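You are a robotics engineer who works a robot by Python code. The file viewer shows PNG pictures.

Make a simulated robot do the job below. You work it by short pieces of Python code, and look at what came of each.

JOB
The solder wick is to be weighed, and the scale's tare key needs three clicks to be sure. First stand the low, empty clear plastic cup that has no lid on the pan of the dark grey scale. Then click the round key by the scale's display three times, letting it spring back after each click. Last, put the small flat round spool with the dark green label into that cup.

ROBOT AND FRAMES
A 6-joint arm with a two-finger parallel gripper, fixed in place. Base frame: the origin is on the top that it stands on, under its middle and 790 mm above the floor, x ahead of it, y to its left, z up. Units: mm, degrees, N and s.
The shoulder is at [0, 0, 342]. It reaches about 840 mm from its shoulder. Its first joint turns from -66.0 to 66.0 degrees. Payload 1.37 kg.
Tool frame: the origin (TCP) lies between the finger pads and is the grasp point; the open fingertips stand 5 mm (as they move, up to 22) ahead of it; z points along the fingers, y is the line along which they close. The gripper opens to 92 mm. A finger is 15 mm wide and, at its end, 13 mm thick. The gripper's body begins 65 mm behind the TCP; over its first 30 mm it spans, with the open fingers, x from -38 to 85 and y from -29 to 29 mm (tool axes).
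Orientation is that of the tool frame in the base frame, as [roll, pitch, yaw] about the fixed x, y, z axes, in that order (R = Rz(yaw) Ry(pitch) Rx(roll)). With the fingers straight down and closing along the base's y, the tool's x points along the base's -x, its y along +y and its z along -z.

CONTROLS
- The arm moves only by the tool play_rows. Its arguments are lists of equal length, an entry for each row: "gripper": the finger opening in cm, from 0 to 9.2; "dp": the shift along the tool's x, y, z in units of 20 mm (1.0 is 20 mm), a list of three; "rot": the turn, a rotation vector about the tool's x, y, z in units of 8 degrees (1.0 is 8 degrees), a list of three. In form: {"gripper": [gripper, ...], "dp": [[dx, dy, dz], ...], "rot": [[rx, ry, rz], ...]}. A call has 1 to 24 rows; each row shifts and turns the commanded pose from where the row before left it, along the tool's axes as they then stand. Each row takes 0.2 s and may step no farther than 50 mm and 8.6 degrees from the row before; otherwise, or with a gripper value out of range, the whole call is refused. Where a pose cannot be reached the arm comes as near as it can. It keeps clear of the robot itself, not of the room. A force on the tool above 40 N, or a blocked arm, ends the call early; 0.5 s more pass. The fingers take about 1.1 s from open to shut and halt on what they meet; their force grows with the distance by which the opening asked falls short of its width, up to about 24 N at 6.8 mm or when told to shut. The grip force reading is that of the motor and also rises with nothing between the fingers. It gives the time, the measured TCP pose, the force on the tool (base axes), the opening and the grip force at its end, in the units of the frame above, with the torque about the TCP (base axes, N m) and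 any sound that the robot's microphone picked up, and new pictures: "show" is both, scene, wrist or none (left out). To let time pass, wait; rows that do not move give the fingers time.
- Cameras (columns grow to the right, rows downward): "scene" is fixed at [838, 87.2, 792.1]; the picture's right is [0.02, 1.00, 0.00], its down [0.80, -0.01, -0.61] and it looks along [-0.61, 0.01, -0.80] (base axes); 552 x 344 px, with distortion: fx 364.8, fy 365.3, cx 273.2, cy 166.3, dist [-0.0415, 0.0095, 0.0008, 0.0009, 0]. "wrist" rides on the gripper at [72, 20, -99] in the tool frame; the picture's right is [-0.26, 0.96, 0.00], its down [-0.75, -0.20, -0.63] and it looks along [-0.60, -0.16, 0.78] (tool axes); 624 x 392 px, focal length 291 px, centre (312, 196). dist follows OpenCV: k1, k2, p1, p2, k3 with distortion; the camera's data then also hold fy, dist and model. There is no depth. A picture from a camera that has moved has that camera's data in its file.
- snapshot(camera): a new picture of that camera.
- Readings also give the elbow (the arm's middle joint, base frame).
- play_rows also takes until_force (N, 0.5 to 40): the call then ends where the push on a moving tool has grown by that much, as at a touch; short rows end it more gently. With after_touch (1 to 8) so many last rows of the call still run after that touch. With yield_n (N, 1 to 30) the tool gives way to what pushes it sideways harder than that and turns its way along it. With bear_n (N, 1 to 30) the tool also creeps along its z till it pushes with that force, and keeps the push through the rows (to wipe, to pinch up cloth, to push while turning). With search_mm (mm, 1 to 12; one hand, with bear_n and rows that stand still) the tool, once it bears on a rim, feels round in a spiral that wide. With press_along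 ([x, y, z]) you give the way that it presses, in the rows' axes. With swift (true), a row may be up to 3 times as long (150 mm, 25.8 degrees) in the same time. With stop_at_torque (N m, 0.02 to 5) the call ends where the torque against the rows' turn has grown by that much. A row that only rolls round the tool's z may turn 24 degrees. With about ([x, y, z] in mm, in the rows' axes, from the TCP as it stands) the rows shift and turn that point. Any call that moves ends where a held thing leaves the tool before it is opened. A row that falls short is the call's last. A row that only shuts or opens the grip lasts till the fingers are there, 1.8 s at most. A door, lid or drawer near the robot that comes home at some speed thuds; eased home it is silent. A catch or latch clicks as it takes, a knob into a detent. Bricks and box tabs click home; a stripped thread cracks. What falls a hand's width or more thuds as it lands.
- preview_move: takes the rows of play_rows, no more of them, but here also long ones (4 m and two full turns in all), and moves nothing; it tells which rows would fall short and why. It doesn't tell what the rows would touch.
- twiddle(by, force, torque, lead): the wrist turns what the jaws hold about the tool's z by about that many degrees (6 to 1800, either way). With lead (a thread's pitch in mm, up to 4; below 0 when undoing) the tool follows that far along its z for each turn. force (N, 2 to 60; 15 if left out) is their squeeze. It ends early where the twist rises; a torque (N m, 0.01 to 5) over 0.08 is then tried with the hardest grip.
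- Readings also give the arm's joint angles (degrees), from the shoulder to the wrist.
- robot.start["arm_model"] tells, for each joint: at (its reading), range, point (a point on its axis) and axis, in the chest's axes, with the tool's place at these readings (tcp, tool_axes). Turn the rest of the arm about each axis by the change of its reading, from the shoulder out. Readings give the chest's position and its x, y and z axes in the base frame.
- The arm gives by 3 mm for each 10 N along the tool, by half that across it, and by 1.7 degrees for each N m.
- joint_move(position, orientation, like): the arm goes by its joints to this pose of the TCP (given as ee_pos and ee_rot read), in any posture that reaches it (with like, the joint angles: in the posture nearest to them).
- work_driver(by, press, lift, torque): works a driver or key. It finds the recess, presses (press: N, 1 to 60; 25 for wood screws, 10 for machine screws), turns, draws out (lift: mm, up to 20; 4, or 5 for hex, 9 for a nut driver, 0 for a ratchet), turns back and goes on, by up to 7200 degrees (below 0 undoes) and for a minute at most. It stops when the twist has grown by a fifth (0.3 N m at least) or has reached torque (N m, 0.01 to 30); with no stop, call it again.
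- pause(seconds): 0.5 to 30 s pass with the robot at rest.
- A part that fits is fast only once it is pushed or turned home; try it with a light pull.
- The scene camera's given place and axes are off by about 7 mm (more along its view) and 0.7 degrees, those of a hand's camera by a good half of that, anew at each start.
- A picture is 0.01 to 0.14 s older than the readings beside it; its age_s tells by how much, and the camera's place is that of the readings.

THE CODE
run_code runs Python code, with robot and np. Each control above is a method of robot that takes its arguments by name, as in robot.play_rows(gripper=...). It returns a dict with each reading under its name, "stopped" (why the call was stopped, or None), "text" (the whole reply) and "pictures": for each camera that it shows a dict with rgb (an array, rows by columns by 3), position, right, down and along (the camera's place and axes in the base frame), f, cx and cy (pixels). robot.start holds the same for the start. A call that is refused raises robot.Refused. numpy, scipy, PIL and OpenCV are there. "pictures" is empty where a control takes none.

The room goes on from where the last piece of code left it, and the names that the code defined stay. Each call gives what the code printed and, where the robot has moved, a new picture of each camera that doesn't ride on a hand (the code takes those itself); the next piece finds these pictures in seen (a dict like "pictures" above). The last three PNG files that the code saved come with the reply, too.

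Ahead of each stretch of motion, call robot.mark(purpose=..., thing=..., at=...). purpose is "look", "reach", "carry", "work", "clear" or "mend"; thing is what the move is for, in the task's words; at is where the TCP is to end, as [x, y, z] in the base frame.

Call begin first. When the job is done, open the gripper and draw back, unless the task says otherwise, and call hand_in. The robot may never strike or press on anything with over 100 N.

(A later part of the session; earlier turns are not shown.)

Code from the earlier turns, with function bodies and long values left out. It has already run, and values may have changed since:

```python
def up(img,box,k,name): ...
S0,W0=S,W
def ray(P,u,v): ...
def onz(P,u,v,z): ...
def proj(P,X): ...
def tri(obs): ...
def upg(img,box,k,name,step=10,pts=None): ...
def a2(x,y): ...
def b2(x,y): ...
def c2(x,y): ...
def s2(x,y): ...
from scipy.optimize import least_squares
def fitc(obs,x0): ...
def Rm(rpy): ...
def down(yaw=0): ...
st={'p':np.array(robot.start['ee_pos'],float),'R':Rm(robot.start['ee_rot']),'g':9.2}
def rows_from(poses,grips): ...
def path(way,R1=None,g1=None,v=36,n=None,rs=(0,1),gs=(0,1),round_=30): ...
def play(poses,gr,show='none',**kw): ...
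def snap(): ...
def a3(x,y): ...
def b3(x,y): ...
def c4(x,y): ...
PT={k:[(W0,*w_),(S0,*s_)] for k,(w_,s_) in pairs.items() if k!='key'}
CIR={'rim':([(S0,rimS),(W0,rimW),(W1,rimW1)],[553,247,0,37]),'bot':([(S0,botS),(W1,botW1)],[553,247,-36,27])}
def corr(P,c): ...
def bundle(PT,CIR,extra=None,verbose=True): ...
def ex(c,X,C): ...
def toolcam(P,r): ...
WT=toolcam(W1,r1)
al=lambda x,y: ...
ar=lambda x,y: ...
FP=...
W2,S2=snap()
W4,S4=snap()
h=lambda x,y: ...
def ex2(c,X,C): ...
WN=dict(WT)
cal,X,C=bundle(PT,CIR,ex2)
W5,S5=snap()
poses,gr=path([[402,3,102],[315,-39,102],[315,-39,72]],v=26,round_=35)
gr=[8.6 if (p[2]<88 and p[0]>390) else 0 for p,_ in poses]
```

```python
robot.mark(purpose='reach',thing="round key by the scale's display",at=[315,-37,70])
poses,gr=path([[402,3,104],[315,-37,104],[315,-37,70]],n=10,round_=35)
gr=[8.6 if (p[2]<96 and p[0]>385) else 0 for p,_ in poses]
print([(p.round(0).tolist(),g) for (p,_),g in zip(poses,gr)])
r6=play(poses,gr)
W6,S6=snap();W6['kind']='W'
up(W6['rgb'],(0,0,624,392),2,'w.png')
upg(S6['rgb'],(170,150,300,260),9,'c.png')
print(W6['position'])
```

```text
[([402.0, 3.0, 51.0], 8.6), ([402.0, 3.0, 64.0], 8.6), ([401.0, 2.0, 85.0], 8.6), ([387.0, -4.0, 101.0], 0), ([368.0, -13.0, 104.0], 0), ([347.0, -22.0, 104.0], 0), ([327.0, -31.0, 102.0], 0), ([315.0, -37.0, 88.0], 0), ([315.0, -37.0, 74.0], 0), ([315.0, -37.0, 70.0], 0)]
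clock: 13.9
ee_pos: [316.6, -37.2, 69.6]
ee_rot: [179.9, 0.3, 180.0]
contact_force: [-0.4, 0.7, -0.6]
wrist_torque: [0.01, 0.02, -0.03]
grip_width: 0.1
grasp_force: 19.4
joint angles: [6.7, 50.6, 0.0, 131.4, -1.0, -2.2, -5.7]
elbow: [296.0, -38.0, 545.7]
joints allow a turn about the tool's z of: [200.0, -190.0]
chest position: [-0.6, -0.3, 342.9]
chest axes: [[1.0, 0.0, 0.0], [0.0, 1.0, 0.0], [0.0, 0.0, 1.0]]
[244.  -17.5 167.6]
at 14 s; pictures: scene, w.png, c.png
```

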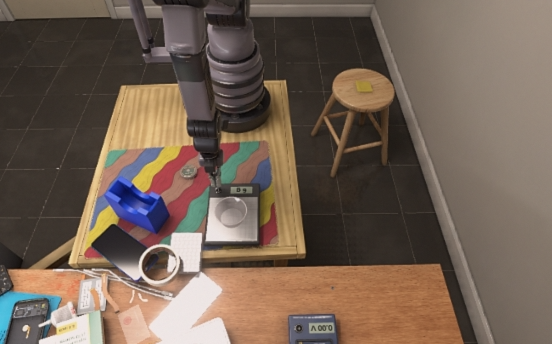

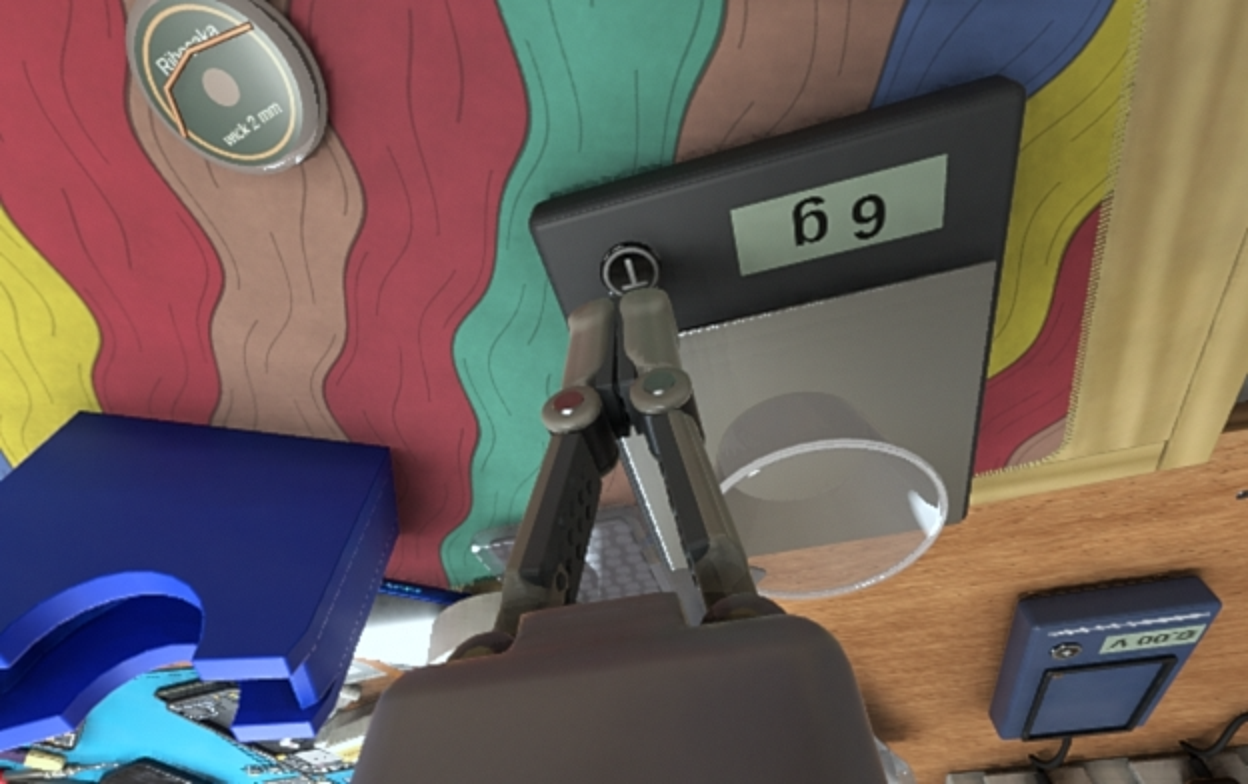

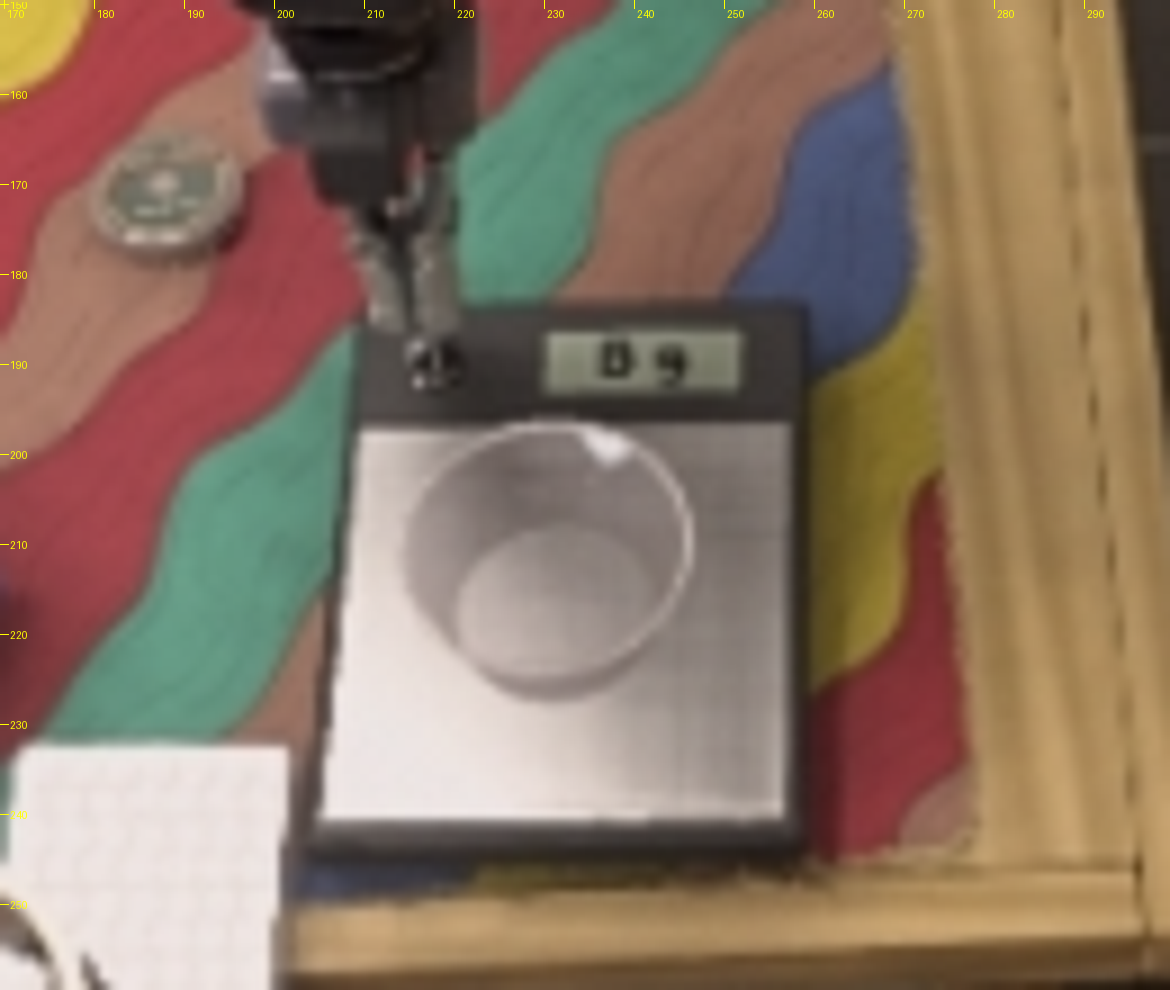

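```python
upg(W6['rgb'],(260,65,510,200),6,'a.png')
upg(W6['rgb'],(50,0,180,100),10,'b.png')
upg(W0['rgb'],(55,0,115,25),16,'c.png')
```

```text
at 14 s; pictures: a.png, b.png, c.png
```

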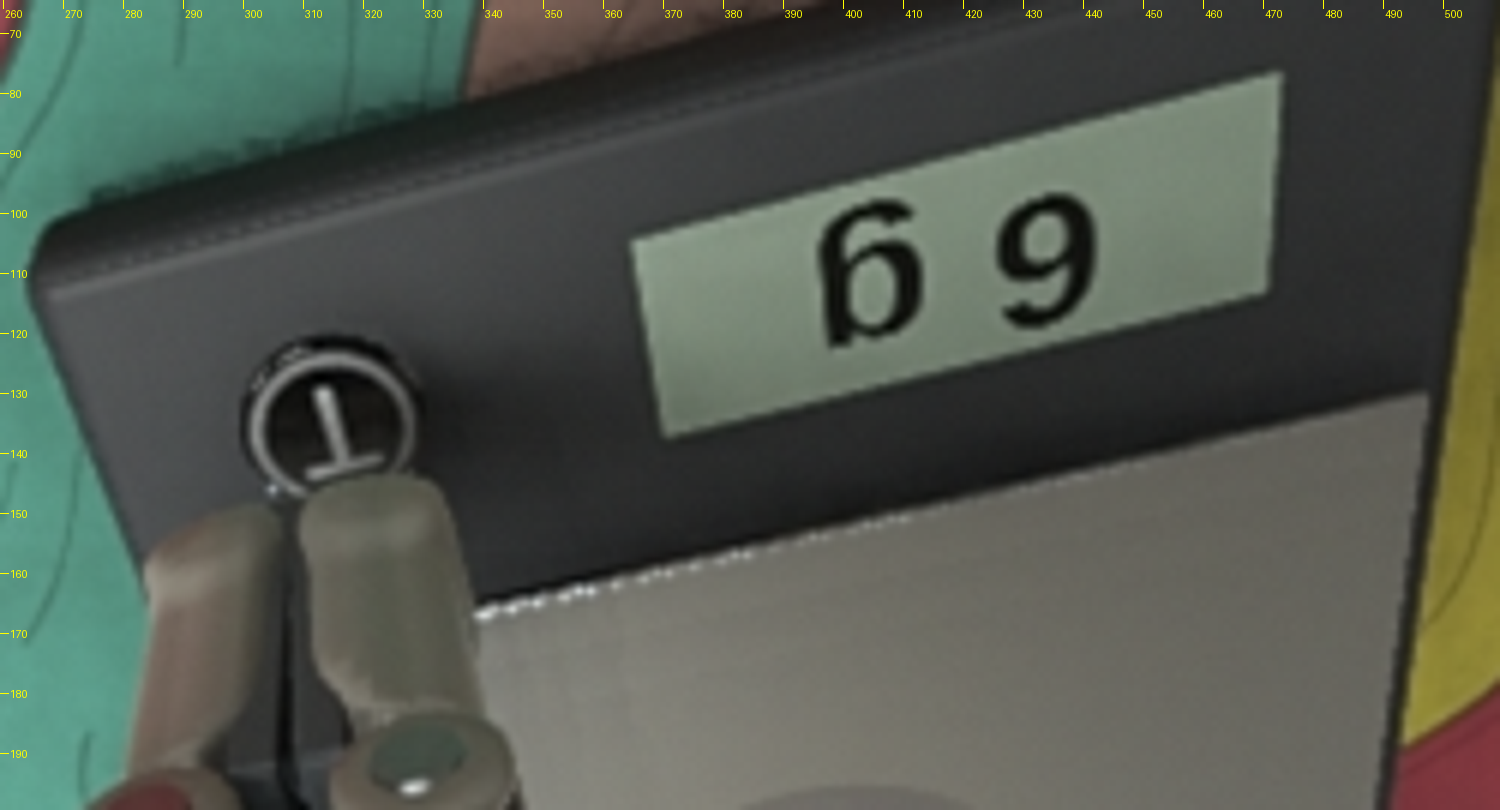

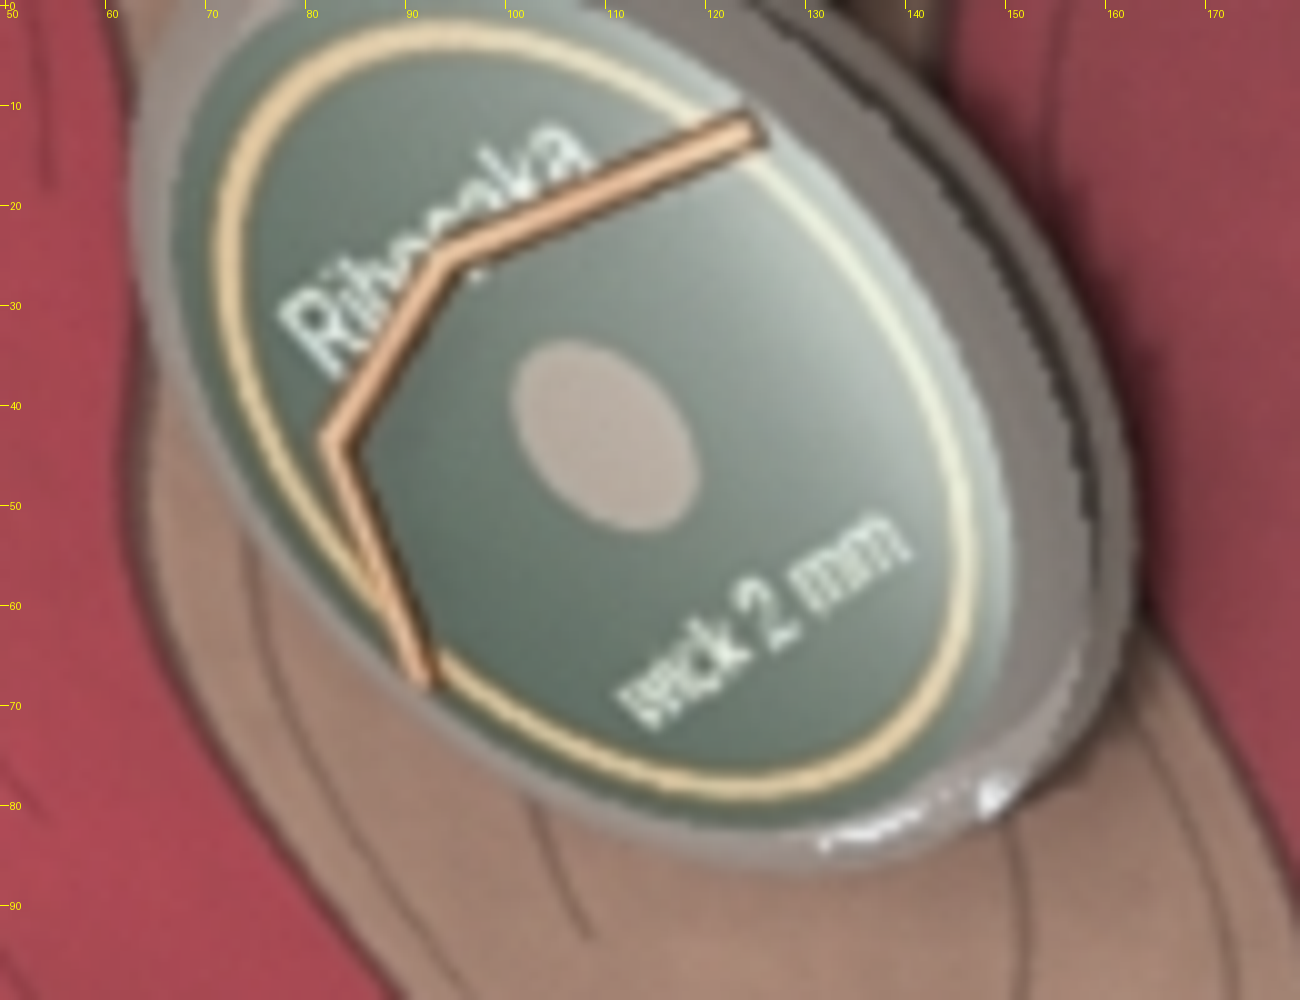

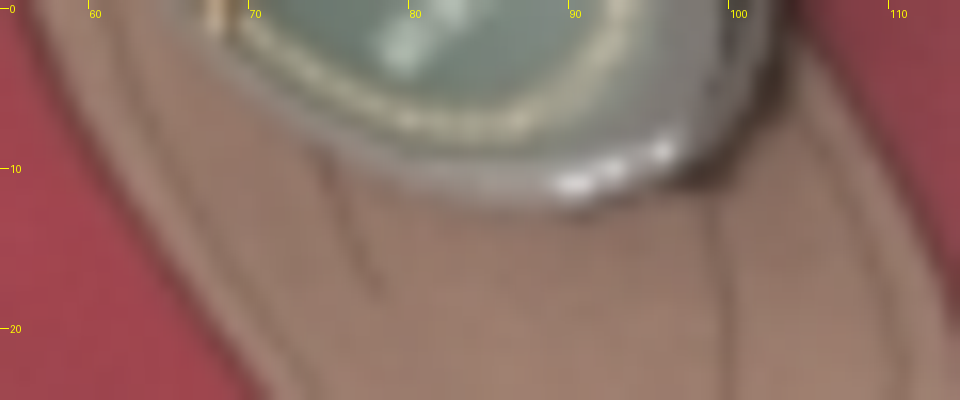

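```python
a6=lambda x,y:(260+x/6-.5,65+y/6-.5); b6=lambda x,y:(50+x/10-.5,y/10-.5); c0=lambda x,y:(55+x/16-.5,y/16-.5)
for k,p in dict(dispA=(630,241),dispB=(1283,71),dispC=(1268,292),dispD=(665,439),panB=(1429,391)).items(): PT[k].append((W6,*a6(*p)))
PT['key']=[(W0,*a2(592,186)),(S0,*c4(531,331)),(W6,*a6(333,430))]
PT['panA'].append((W5,*h(272,128)))
PT['spool']=[(W6,*b6(605,435)),(S0,*c4(201,114))]
PT['mat1']=[(W6,*b6(592,940)),(W0,*c0(385,300))]
CIR['ring']=([(W6,[b6(*p) for p in [(450,35),(300,85),(228,250),(260,430),(340,555),(530,725),(740,787),(900,738),(963,580),(930,400),(830,240),(600,65)]]),(W0,[c0(*p) for p in [(260,18),(330,72),(410,117),(480,126),(550,105),(610,45)]])],[251,-125,12,17])
def ex3(c,X,C): return ex2(c,X,C)+list((C['ring'][:3]-X['spool'])/.3)
cal,X,C=bundle(PT,CIR,ex3)
Q6=corr(W6,cal)
sp=X['spool']
for nm,pts in dict(seam=[(790,25),(900,125),(1000,265),(1070,420),(1097,560)],outer=[(128,200),(160,360),(250,530),(450,745),(650,850),(820,872),(1000,810),(1110,680),(1140,520),(1100,340),(1000,160),(900,50)]).items():
    for z in (sp[2],sp[2]-2,sp[2]-4,sp[2]-6,sp[2]-8):
        print(nm,round(z,1),[round(float(np.linalg.norm(onz(Q6,*b6(*p),z)[:2]-sp[:2])),1) for p in pts])
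print('key r',[np.linalg.norm(onz(Q6,*a6(*p),X['key'][2])-X['key']).round(1) for p in [(240,420),(428,420),(330,335)]])
```

```text
cal [ 1.29 -0.6   5.84  0.17  0.45 -0.13  0.42  0.13 -3.89  0.01 -0.33  0.12] [3.29 3.35 1.77 0.22 0.2  0.16 0.57 0.57 1.47 0.04 0.06 0.05] rms 0.47
panA [340.2 -55.   20.8] [1.  0.7 1.4]
panB [340.1  63.8  20.8] [1.  0.7 1.4]
panC [459.2  63.6  20.9] [1.2 0.9 1.4]
panD [459.9 -55.5  21. ] [1.1 0.7 1.4]
dispA [307.1  -5.5  18.4] [1.  0.6 1.4]
dispB [307.1  49.8  18.3] [1.  0.6 1.4]
dispC [327.3  49.8  18.3] [1.  0.6 1.4]
dispD [327.4  -5.4  18.4] [1.  0.6 1.4]
spot [552.3 234.3 -33.1] [1.  0.6 1.4]
vkey [644.  149.9  -5. ] [1.1 0.7 1.3]
vA [634.2 170.8  -5.7] [1.2 0.8 1.4]
vB [633.8 223.   -5.8] [1.2 0.7 1.5]
vC [654.2 222.6  -5.7] [1.2 0.7 1.5]
vD [654.7 170.6  -5.7] [1.2 0.8 1.4]
key [316.7 -35.6  20.7] [1.1 0.6 1.6]
spool [ 245.6 -122.6    9.4] [1.  1.3 2.1]
mat1 [ 268.5 -149.2   -1.6] [1.  2.1 2.9]
rim [550.7 249.4   2.2  36.8] [1.  0.6 1.6 0.2]
bot [550.8 249.5 -32.4  26.4] [1.1 0.6 2.  0.3]
ring [ 245.7 -122.6    9.4   16.9] [1.  1.3 2.1 0.2]
seam 9.4 [23.5, 23.7, 23.6, 23.5, 23.5]
seam 7.4 [22.7, 22.8, 22.6, 22.6, 22.6]
seam 5.4 [21.9, 21.8, 21.6, 21.6, 21.8]
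seam 3.4 [21.1, 20.9, 20.5, 20.6, 21.1]
seam 1.4 [20.3, 19.9, 19.5, 19.7, 20.3]
outer 9.4 [21.0, 20.8, 20.5, 20.9, 21.3, 21.7, 22.6, 24.4, 25.8, 26.5, 26.7, 26.4]
outer 7.4 [22.2, 22.2, 22.0, 22.4, 22.4, 22.2, 22.5, 23.8, 25.0, 25.6, 25.7, 25.5]
outer 5.4 [23.5, 23.7, 23.6, 23.8, 23.5, 22.8, 22.5, 23.3, 24.1, 24.6, 24.8, 24.6]
outer 3.4 [24.7, 25.1, 25.2, 25.3, 24.6, 23.5, 22.5, 22.7, 23.3, 23.6, 23.8, 23.7]
outer 1.4 [26.0, 26.6, 26.7, 26.8, 25.8, 24.3, 22.6, 22.3, 22.5, 22.6, 22.8, 22.8]
key r [np.float64(8.8), np.float64(9.0), np.float64(9.5)]
at 14 s; pictures: none, as the robot has not moved
```

```python
robot.mark(purpose='work',thing="round key by the scale's display",at=[316,-36,41])
R=st['R']
zs=[62,54,48]+list(np.arange(46.7,36,-1.3))
poses=[(np.array([315.3,-35.8,z]),R) for z in zs]
poses+=[(poses[-1][0]+[0,0,6],R),(poses[-1][0]+[0,0,12],R)]
r7=play(poses,[0]*len(poses),until_force=4.0,after_touch=2)
print(r7['stopped'])
W7,S7=snap()
upg(W7['rgb'],(230,50,560,250),4,'a.png')
```

```text
clock: 17.0
ee_pos: [317.0, -36.6, 56.5]
ee_rot: [179.9, 0.4, 180.0]
contact_force: [-0.3, 0.5, -0.3]
wrist_torque: [0.0, -0.01, -0.02]
grip_width: 0.1
grasp_force: 19.6
joint angles: [6.5, 53.1, 0.0, 130.5, -1.0, -3.9, -5.6]
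elbow: [305.6, -36.5, 530.7]
joints allow a turn about the tool's z of: [190.0, -170.0]
a touch in row 8; it went on from row 13
chest position: [-0.6, -0.3, 342.9]
chest axes: [[1.0, 0.0, 0.0], [0.0, 1.0, 0.0], [0.0, 0.0, 1.0]]
heard: click
None
at 17 s; pictures: scene, a.png
```

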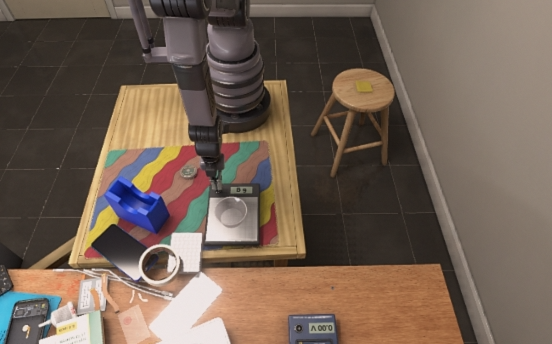

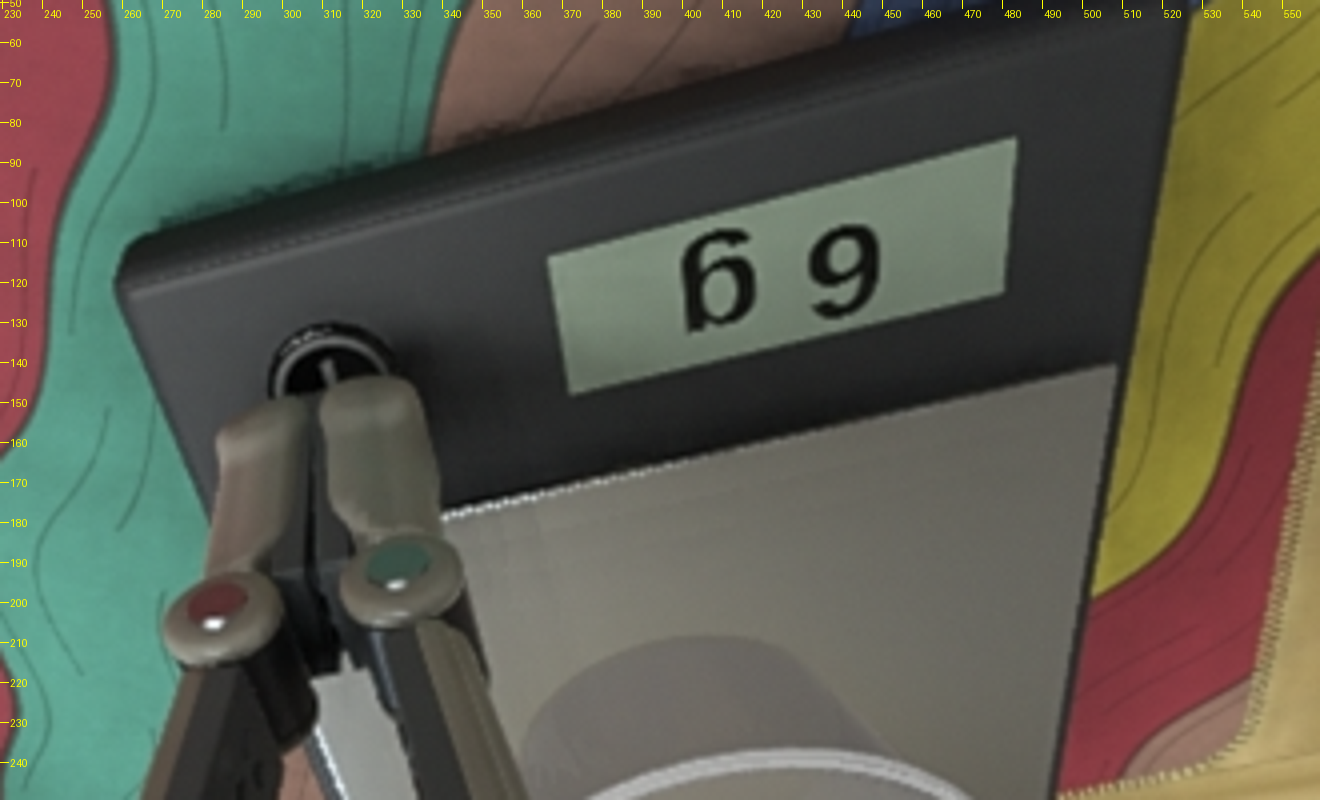

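```python
st['p']=np.array([315.3,-35.8,r7['ee_pos'][2]+0.3])
def click(upby):
    R=st['R']
    zs=[51,47]+list(np.arange(45.7,36,-1.3))
    poses=[(np.array([315.3,-35.8,z]),R) for z in zs]
    poses+=[(poses[-1][0]+[0,0,upby/2],R),(poses[-1][0]+[0,0,upby],R)]
    r=play(poses,[0]*len(poses),until_force=4.0,after_touch=2)
    st['p']=np.array([315.3,-35.8,r['ee_pos'][2]+0.3])
    return r
robot.mark(purpose='work',thing="round key by the scale's display",at=[316,-36,41])
r8=click(12)
W8,S8=snap()
upg(W8['rgb'],(230,50,560,250),4,'a.png')
```

```text
clock: 19.6
ee_pos: [317.0, -35.0, 53.0]
ee_rot: [179.9, 0.4, 180.0]
contact_force: [-0.8, -0.5, 0.2]
wrist_torque: [-0.02, -0.01, 0.01]
grip_width: 0.1
grasp_force: 19.8
joint angles: [6.3, 53.4, 0.0, 130.4, -0.8, -4.1, -5.5]
elbow: [304.7, -34.8, 528.7]
joints allow a turn about the tool's z of: [180.0, -170.0]
a touch in row 7; it went on from row 11
chest position: [-0.6, -0.3, 342.9]
chest axes: [[1.0, 0.0, 0.0], [0.0, 1.0, 0.0], [0.0, 0.0, 1.0]]
heard: click
at 20 s; pictures: scene, a.png
```

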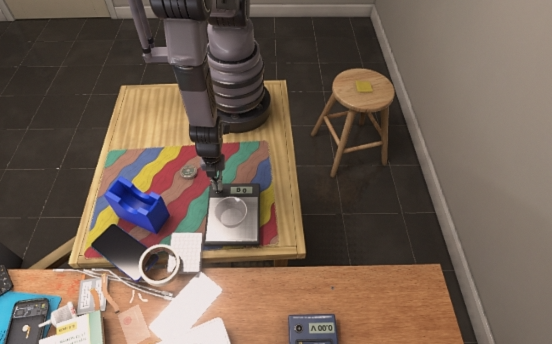

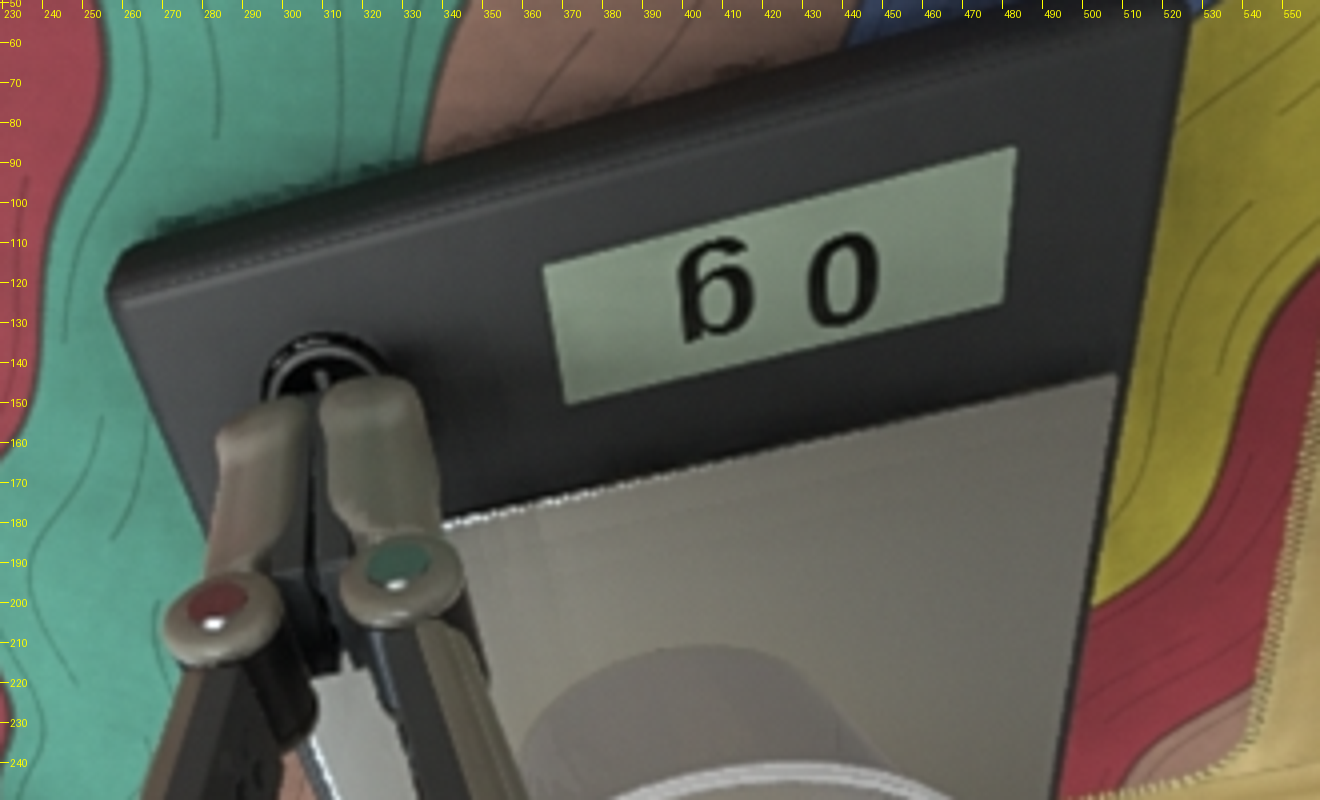

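```python
W7['kind']=W8['kind']='W'
def dispcorners(Wp,guess):
    g=Wp['rgb'][...,1].astype(np.float32)
    from scipy.ndimage import map_coordinates
    lines=[]
    for i in range(4):
        a,b=np.array(guess[i]),np.array(guess[(i+1)%4]);d=(b-a)/np.linalg.norm(b-a);n=np.array([-d[1],d[0]]);E=[]
        for t in np.linspace(.12,.88,25):
            p=a+(b-a)*t;s=np.linspace(-3,3,61);q=p+s[:,None]*n
            v=map_coordinates(g,[q[:,1],q[:,0]],order=1);lo,hi=v[:8].mean(),v[-8:].mean()
            fr=(v-lo)/(hi-lo);E.append(p+n*(3-6*fr.mean()))
        E=np.array(E);m=E.mean(0);vv=np.linalg.svd(E-m)[2][1];lines.append((vv,vv@m))
    return np.array([np.linalg.solve(np.array([lines[i-1][0],lines[i][0]]),[lines[i-1][1],lines[i][1]]) for i in range(4)])
a7=lambda x,y:(230+x/4-.5,50+y/4-.5)
G={'W6':(W6,[a6(*p) for p in [(630,241),(1283,71),(1268,292),(665,439)]]),'W7':(W7,[a7(*p) for p in [(547,257),(1018,136),(1004,292),(570,396)]]),'W8':(W8,[a7(*p) for p in [(542,267),(1017,146),(1003,302),(566,405)]])}
D3=np.array([X[k] for k in('dispA','dispB','dispC','dispD')])
for k,(Wp,g) in G.items():
    uv=dispcorners(Wp,g);Q=corr(Wp,cal)
    def f(d):
        Q2=dict(Q);Q2['position']=Q['position']+d;return (proj(Q2,D3)-uv).ravel()
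    r=least_squares(f,np.zeros(3));print(k,'cam',Wp['position'],'fit',(Wp['position']+r.x).round(2),np.abs(r.fun).max().round(2),Wp['age_s'])
for r in (r6,r7,r8): print({k:v for k,v in r.items() if k not in('text','pictures','chest axes','chest position')})
print(robot.snapshot(camera='wrist')['text'])
upg(S7['rgb'],(200,175,270,205),14,'b.png');upg(S8['rgb'],(200,175,270,205),14,'c.png')
```

```text
W6 cam [244.  -17.5 167.6] fit [243.92 -17.52 167.76] 0.21 0.042
W7 cam [245.4 -17.  155.1] fit [244.94 -16.74 154.17] 0.33 0.036
W8 cam [245.5 -15.3 152.7] fit [244.43 -15.7  152.19] 0.22 0.031
{'stopped': None, 'clock': 13.9, 'ee_pos': [316.6, -37.2, 69.6], 'ee_rot': [179.9, 0.3, 180.0], 'contact_force': [-0.4, 0.7, -0.6], 'wrist_torque': [0.01, 0.02, -0.03], 'grip_width': 0.1, 'grasp_force': 19.4, 'joint angles': [6.7, 50.6, 0.0, 131.4, -1.0, -2.2, -5.7], 'elbow': [296.0, -38.0, 545.7], "joints allow a turn about the tool's z of": [200.0, -190.0]}
{'stopped': None, 'clock': 17.0, 'ee_pos': [317.0, -36.6, 56.5], 'ee_rot': [179.9, 0.4, 180.0], 'contact_force': [-0.3, 0.5, -0.3], 'wrist_torque': [0.0, -0.01, -0.02], 'grip_width': 0.1, 'grasp_force': 19.6, 'joint angles': [6.5, 53.1, 0.0, 130.5, -1.0, -3.9, -5.6], 'elbow': [305.6, -36.5, 530.7], "joints allow a turn about the tool's z of": [190.0, -170.0], 'a touch in row 8; it went on from row 13': '', 'heard': 'click'}
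{'stopped': None, 'clock': 19.6, 'ee_pos': [317.0, -35.0, 53.0], 'ee_rot': [179.9, 0.4, 180.0], 'contact_force': [-0.8, -0.5, 0.2], 'wrist_torque': [-0.02, -0.01, 0.01], 'grip_width': 0.1, 'grasp_force': 19.8, 'joint angles': [6.3, 53.4, 0.0, 130.4, -0.8, -4.1, -5.5], 'elbow': [304.7, -34.8, 528.7], "joints allow a turn about the tool's z of": [180.0, -170.0], 'a touch in row 7; it went on from row 11': '', 'heard': 'click'}
taken
at 20 s; pictures: b.png, c.png
```

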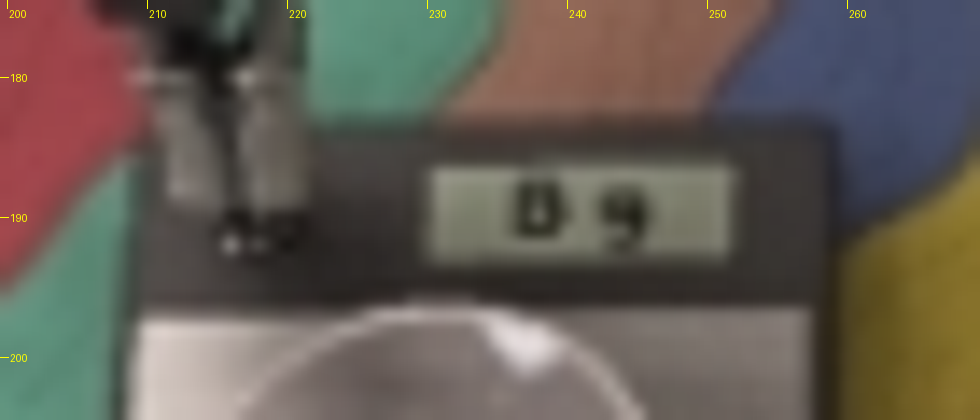

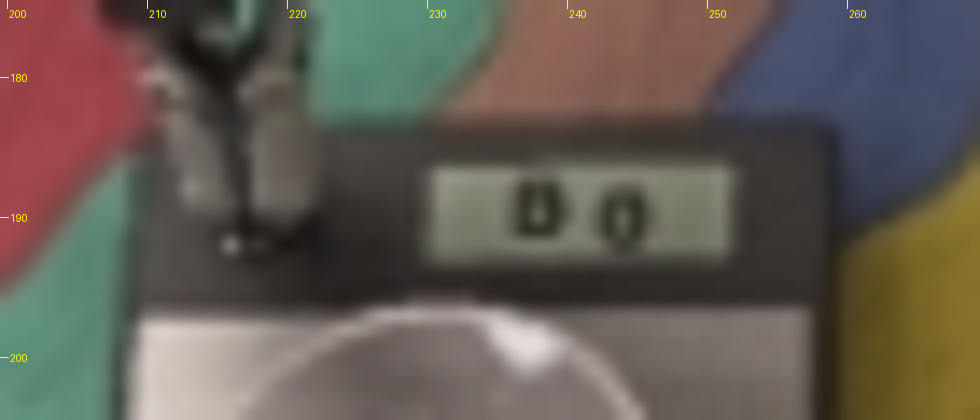

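```python
robot.mark(purpose='work',thing="round key by the scale's display",at=[316,-36,41])
st['p']=np.array([315.3,-35.8,54.4]);R=st['R']
zs=[50,47]+list(np.arange(45.7,36,-1.3))
poses=[(np.array([315.3,-35.8,z]),R) for z in zs]
poses+=[(poses[-1][0]+[0,0,8],R),(poses[-1][0]+[0,0,24],R)]
r9=play(poses,[0]*len(poses),until_force=5.0,after_touch=2)
W9,S9=snap();W9['kind']='W'
up(W9['rgb'],(0,0,624,392),2,'w.png');print(W9['position'])
```

```text
clock: 22.4
ee_pos: [317.7, -33.6, 66.7]
ee_rot: [179.9, 0.4, 180.0]
contact_force: [-0.4, 0.0, 0.2]
wrist_torque: [-0.01, -0.01, -0.01]
grip_width: 0.1
grasp_force: 19.7
joint angles: [6.0, 50.9, 0.0, 131.4, -1.2, -2.6, -4.9]
elbow: [294.6, -32.7, 541.2]
joints allow a turn about the tool's z of: [200.0, -180.0]
a touch in row 7; it went on from row 11
chest position: [-0.6, -0.3, 342.9]
chest axes: [[1.0, 0.0, 0.0], [0.0, 1.0, 0.0], [0.0, 0.0, 1.0]]
heard: click
[243.  -12.8 167.3]
at 22 s; pictures: scene, w.png
```

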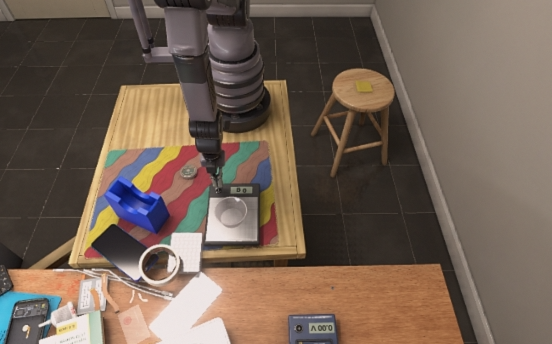

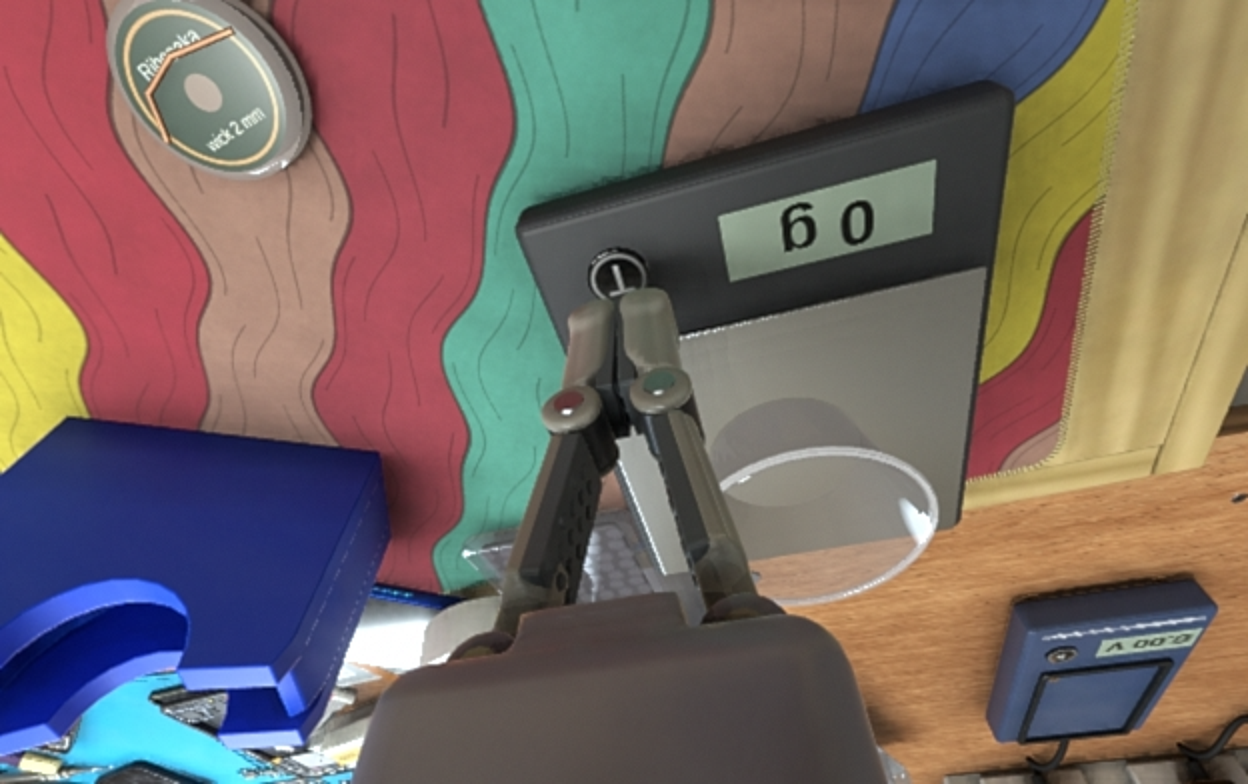

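```python
uv=dispcorners(W9,[h(*p) for p in [(718,215),(936,159),(933,233),(729,281)]]);Q=corr(W9,cal)
def f(d):
    Q2=dict(Q);Q2['position']=Q['position']+d;return (proj(Q2,D3)-uv).ravel()
r=least_squares(f,np.zeros(3));print((W9['position']+r.x).round(2),np.abs(r.fun).max().round(2))
Q9=dict(Q);Q9['position']=Q['position']+r.x
print('spool',onz(Q9,*h(203,92),9.4))
upg(W9['rgb'],(340,180,490,320),8,'a.png')
upg(S9['rgb'],(200,180,270,250),14,'b.png')
```

```text
[244.12 -13.63 165.81] 0.34
spool [ 245.03001893 -122.96148944    9.4       ]
at 22 s; pictures: a.png, b.png
```

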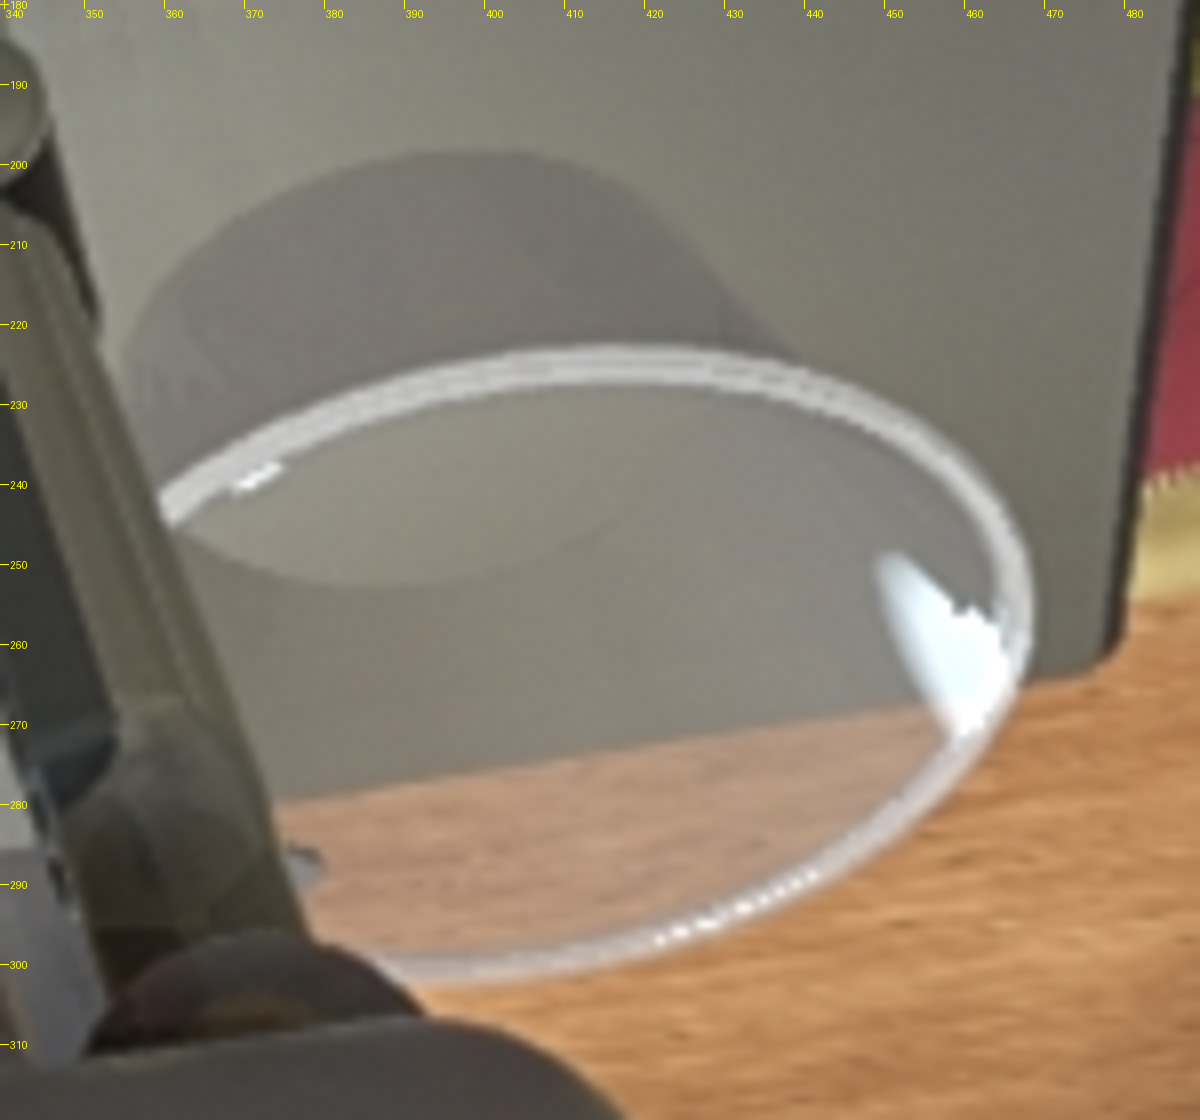

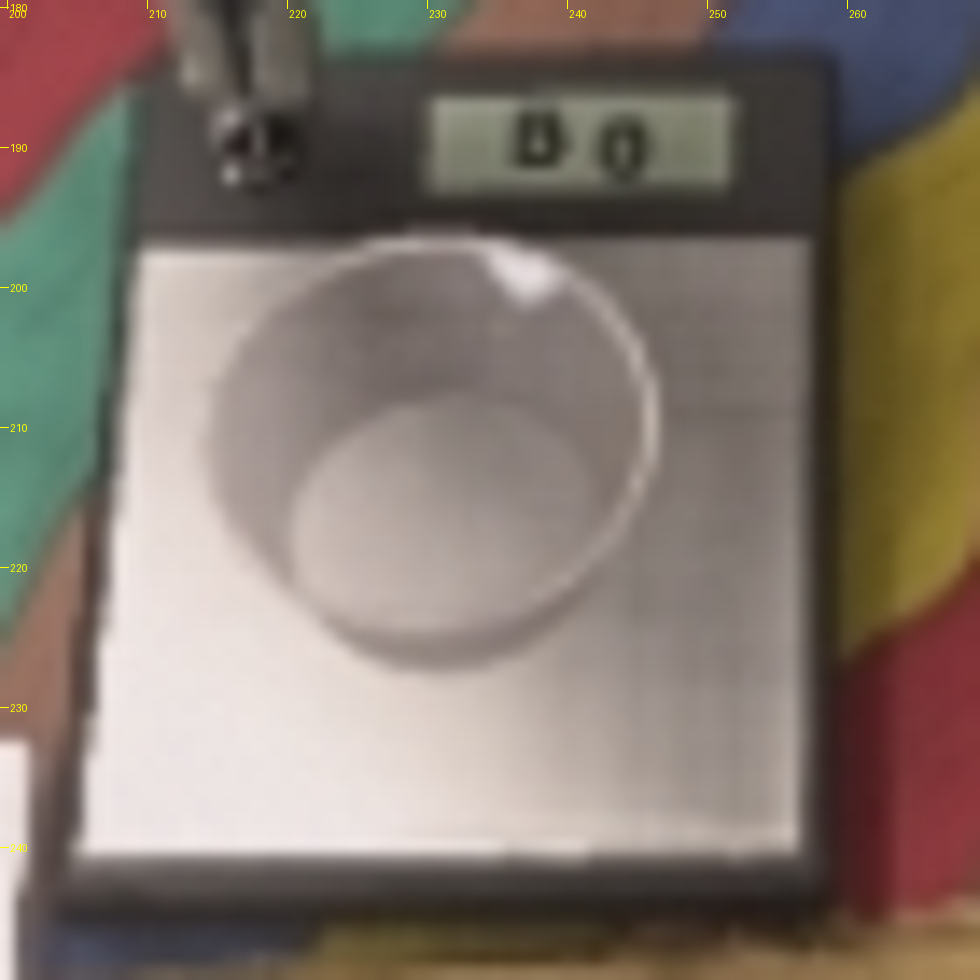

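```python
Qn=corr(WN,cal)
for w_,uv in ((92.1,FP['Ltn']),(72.2,(235.5,174.5)),(69.6,(238.5,172.5))):
    o,r=ray(Qn,*uv);print(w_,(o+r*(7.2-o[0])/r[0]).round(1))
st['p']=np.array([316.3,-33.7,66.8]);st['R']=Rm(r9['ee_rot'])
poses,gr=path([[300,-55,72],[244.5,-123,72],[244.5,-123,50]],down(0),g1=6.4,n=8,round_=30)
print(np.array([p for p,_ in poses]).round(0))
print(robot.preview_move(**rows_from(poses,gr))['text'])
```

```text
92.1 [  7.2 -45.9   5.2]
72.2 [  7.2 -36.   13.4]
69.6 [  7.2 -34.7  14.6]
[[ 313.  -38.   68.]
 [ 303.  -51.   71.]
 [ 290.  -68.   72.]
 [ 276.  -85.   72.]
 [ 262. -101.   72.]
 [ 249. -118.   69.]
 [ 244. -123.   55.]
 [ 244. -123.   50.]]
every row is in reach
at 22 s; pictures: scene
```

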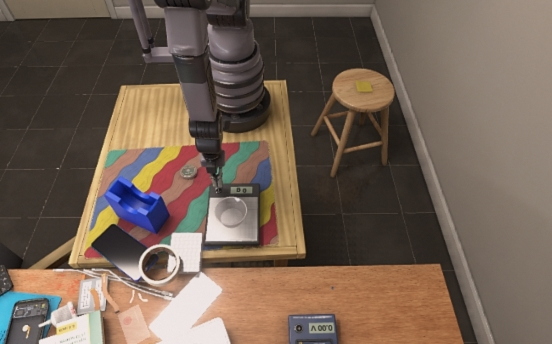

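```python
robot.mark(purpose='reach',thing='small flat round spool with the dark green label',at=[245,-123,50])
r10=play(poses,gr)
W10,S10=snap();W10['kind']='W'
up(W10['rgb'],(0,0,624,392),2,'w.png');print(W10['position'])
upg(W10['rgb'],(220,70,420,220),7,'a.png')
```

```text
clock: 24.4
ee_pos: [246.8, -125.6, 51.2]
ee_rot: [179.9, -0.2, -179.9]
contact_force: [-0.5, 0.2, -1.0]
wrist_torque: [0.01, 0.02, 0.01]
grip_width: 64.0
grasp_force: 0.1
joint angles: [27.0, 54.4, 0.0, 138.4, 0.1, -12.5, -27.2]
elbow: [275.1, -140.7, 527.1]
joints allow a turn about the tool's z of: [200.0, -140.0]
chest position: [-0.6, -0.3, 342.9]
chest axes: [[1.0, 0.0, 0.0], [0.0, 1.0, 0.0], [0.0, 0.0, 1.0]]
[ 173.5 -106.2  149.8]
at 24 s; pictures: scene, w.png, a.png
```

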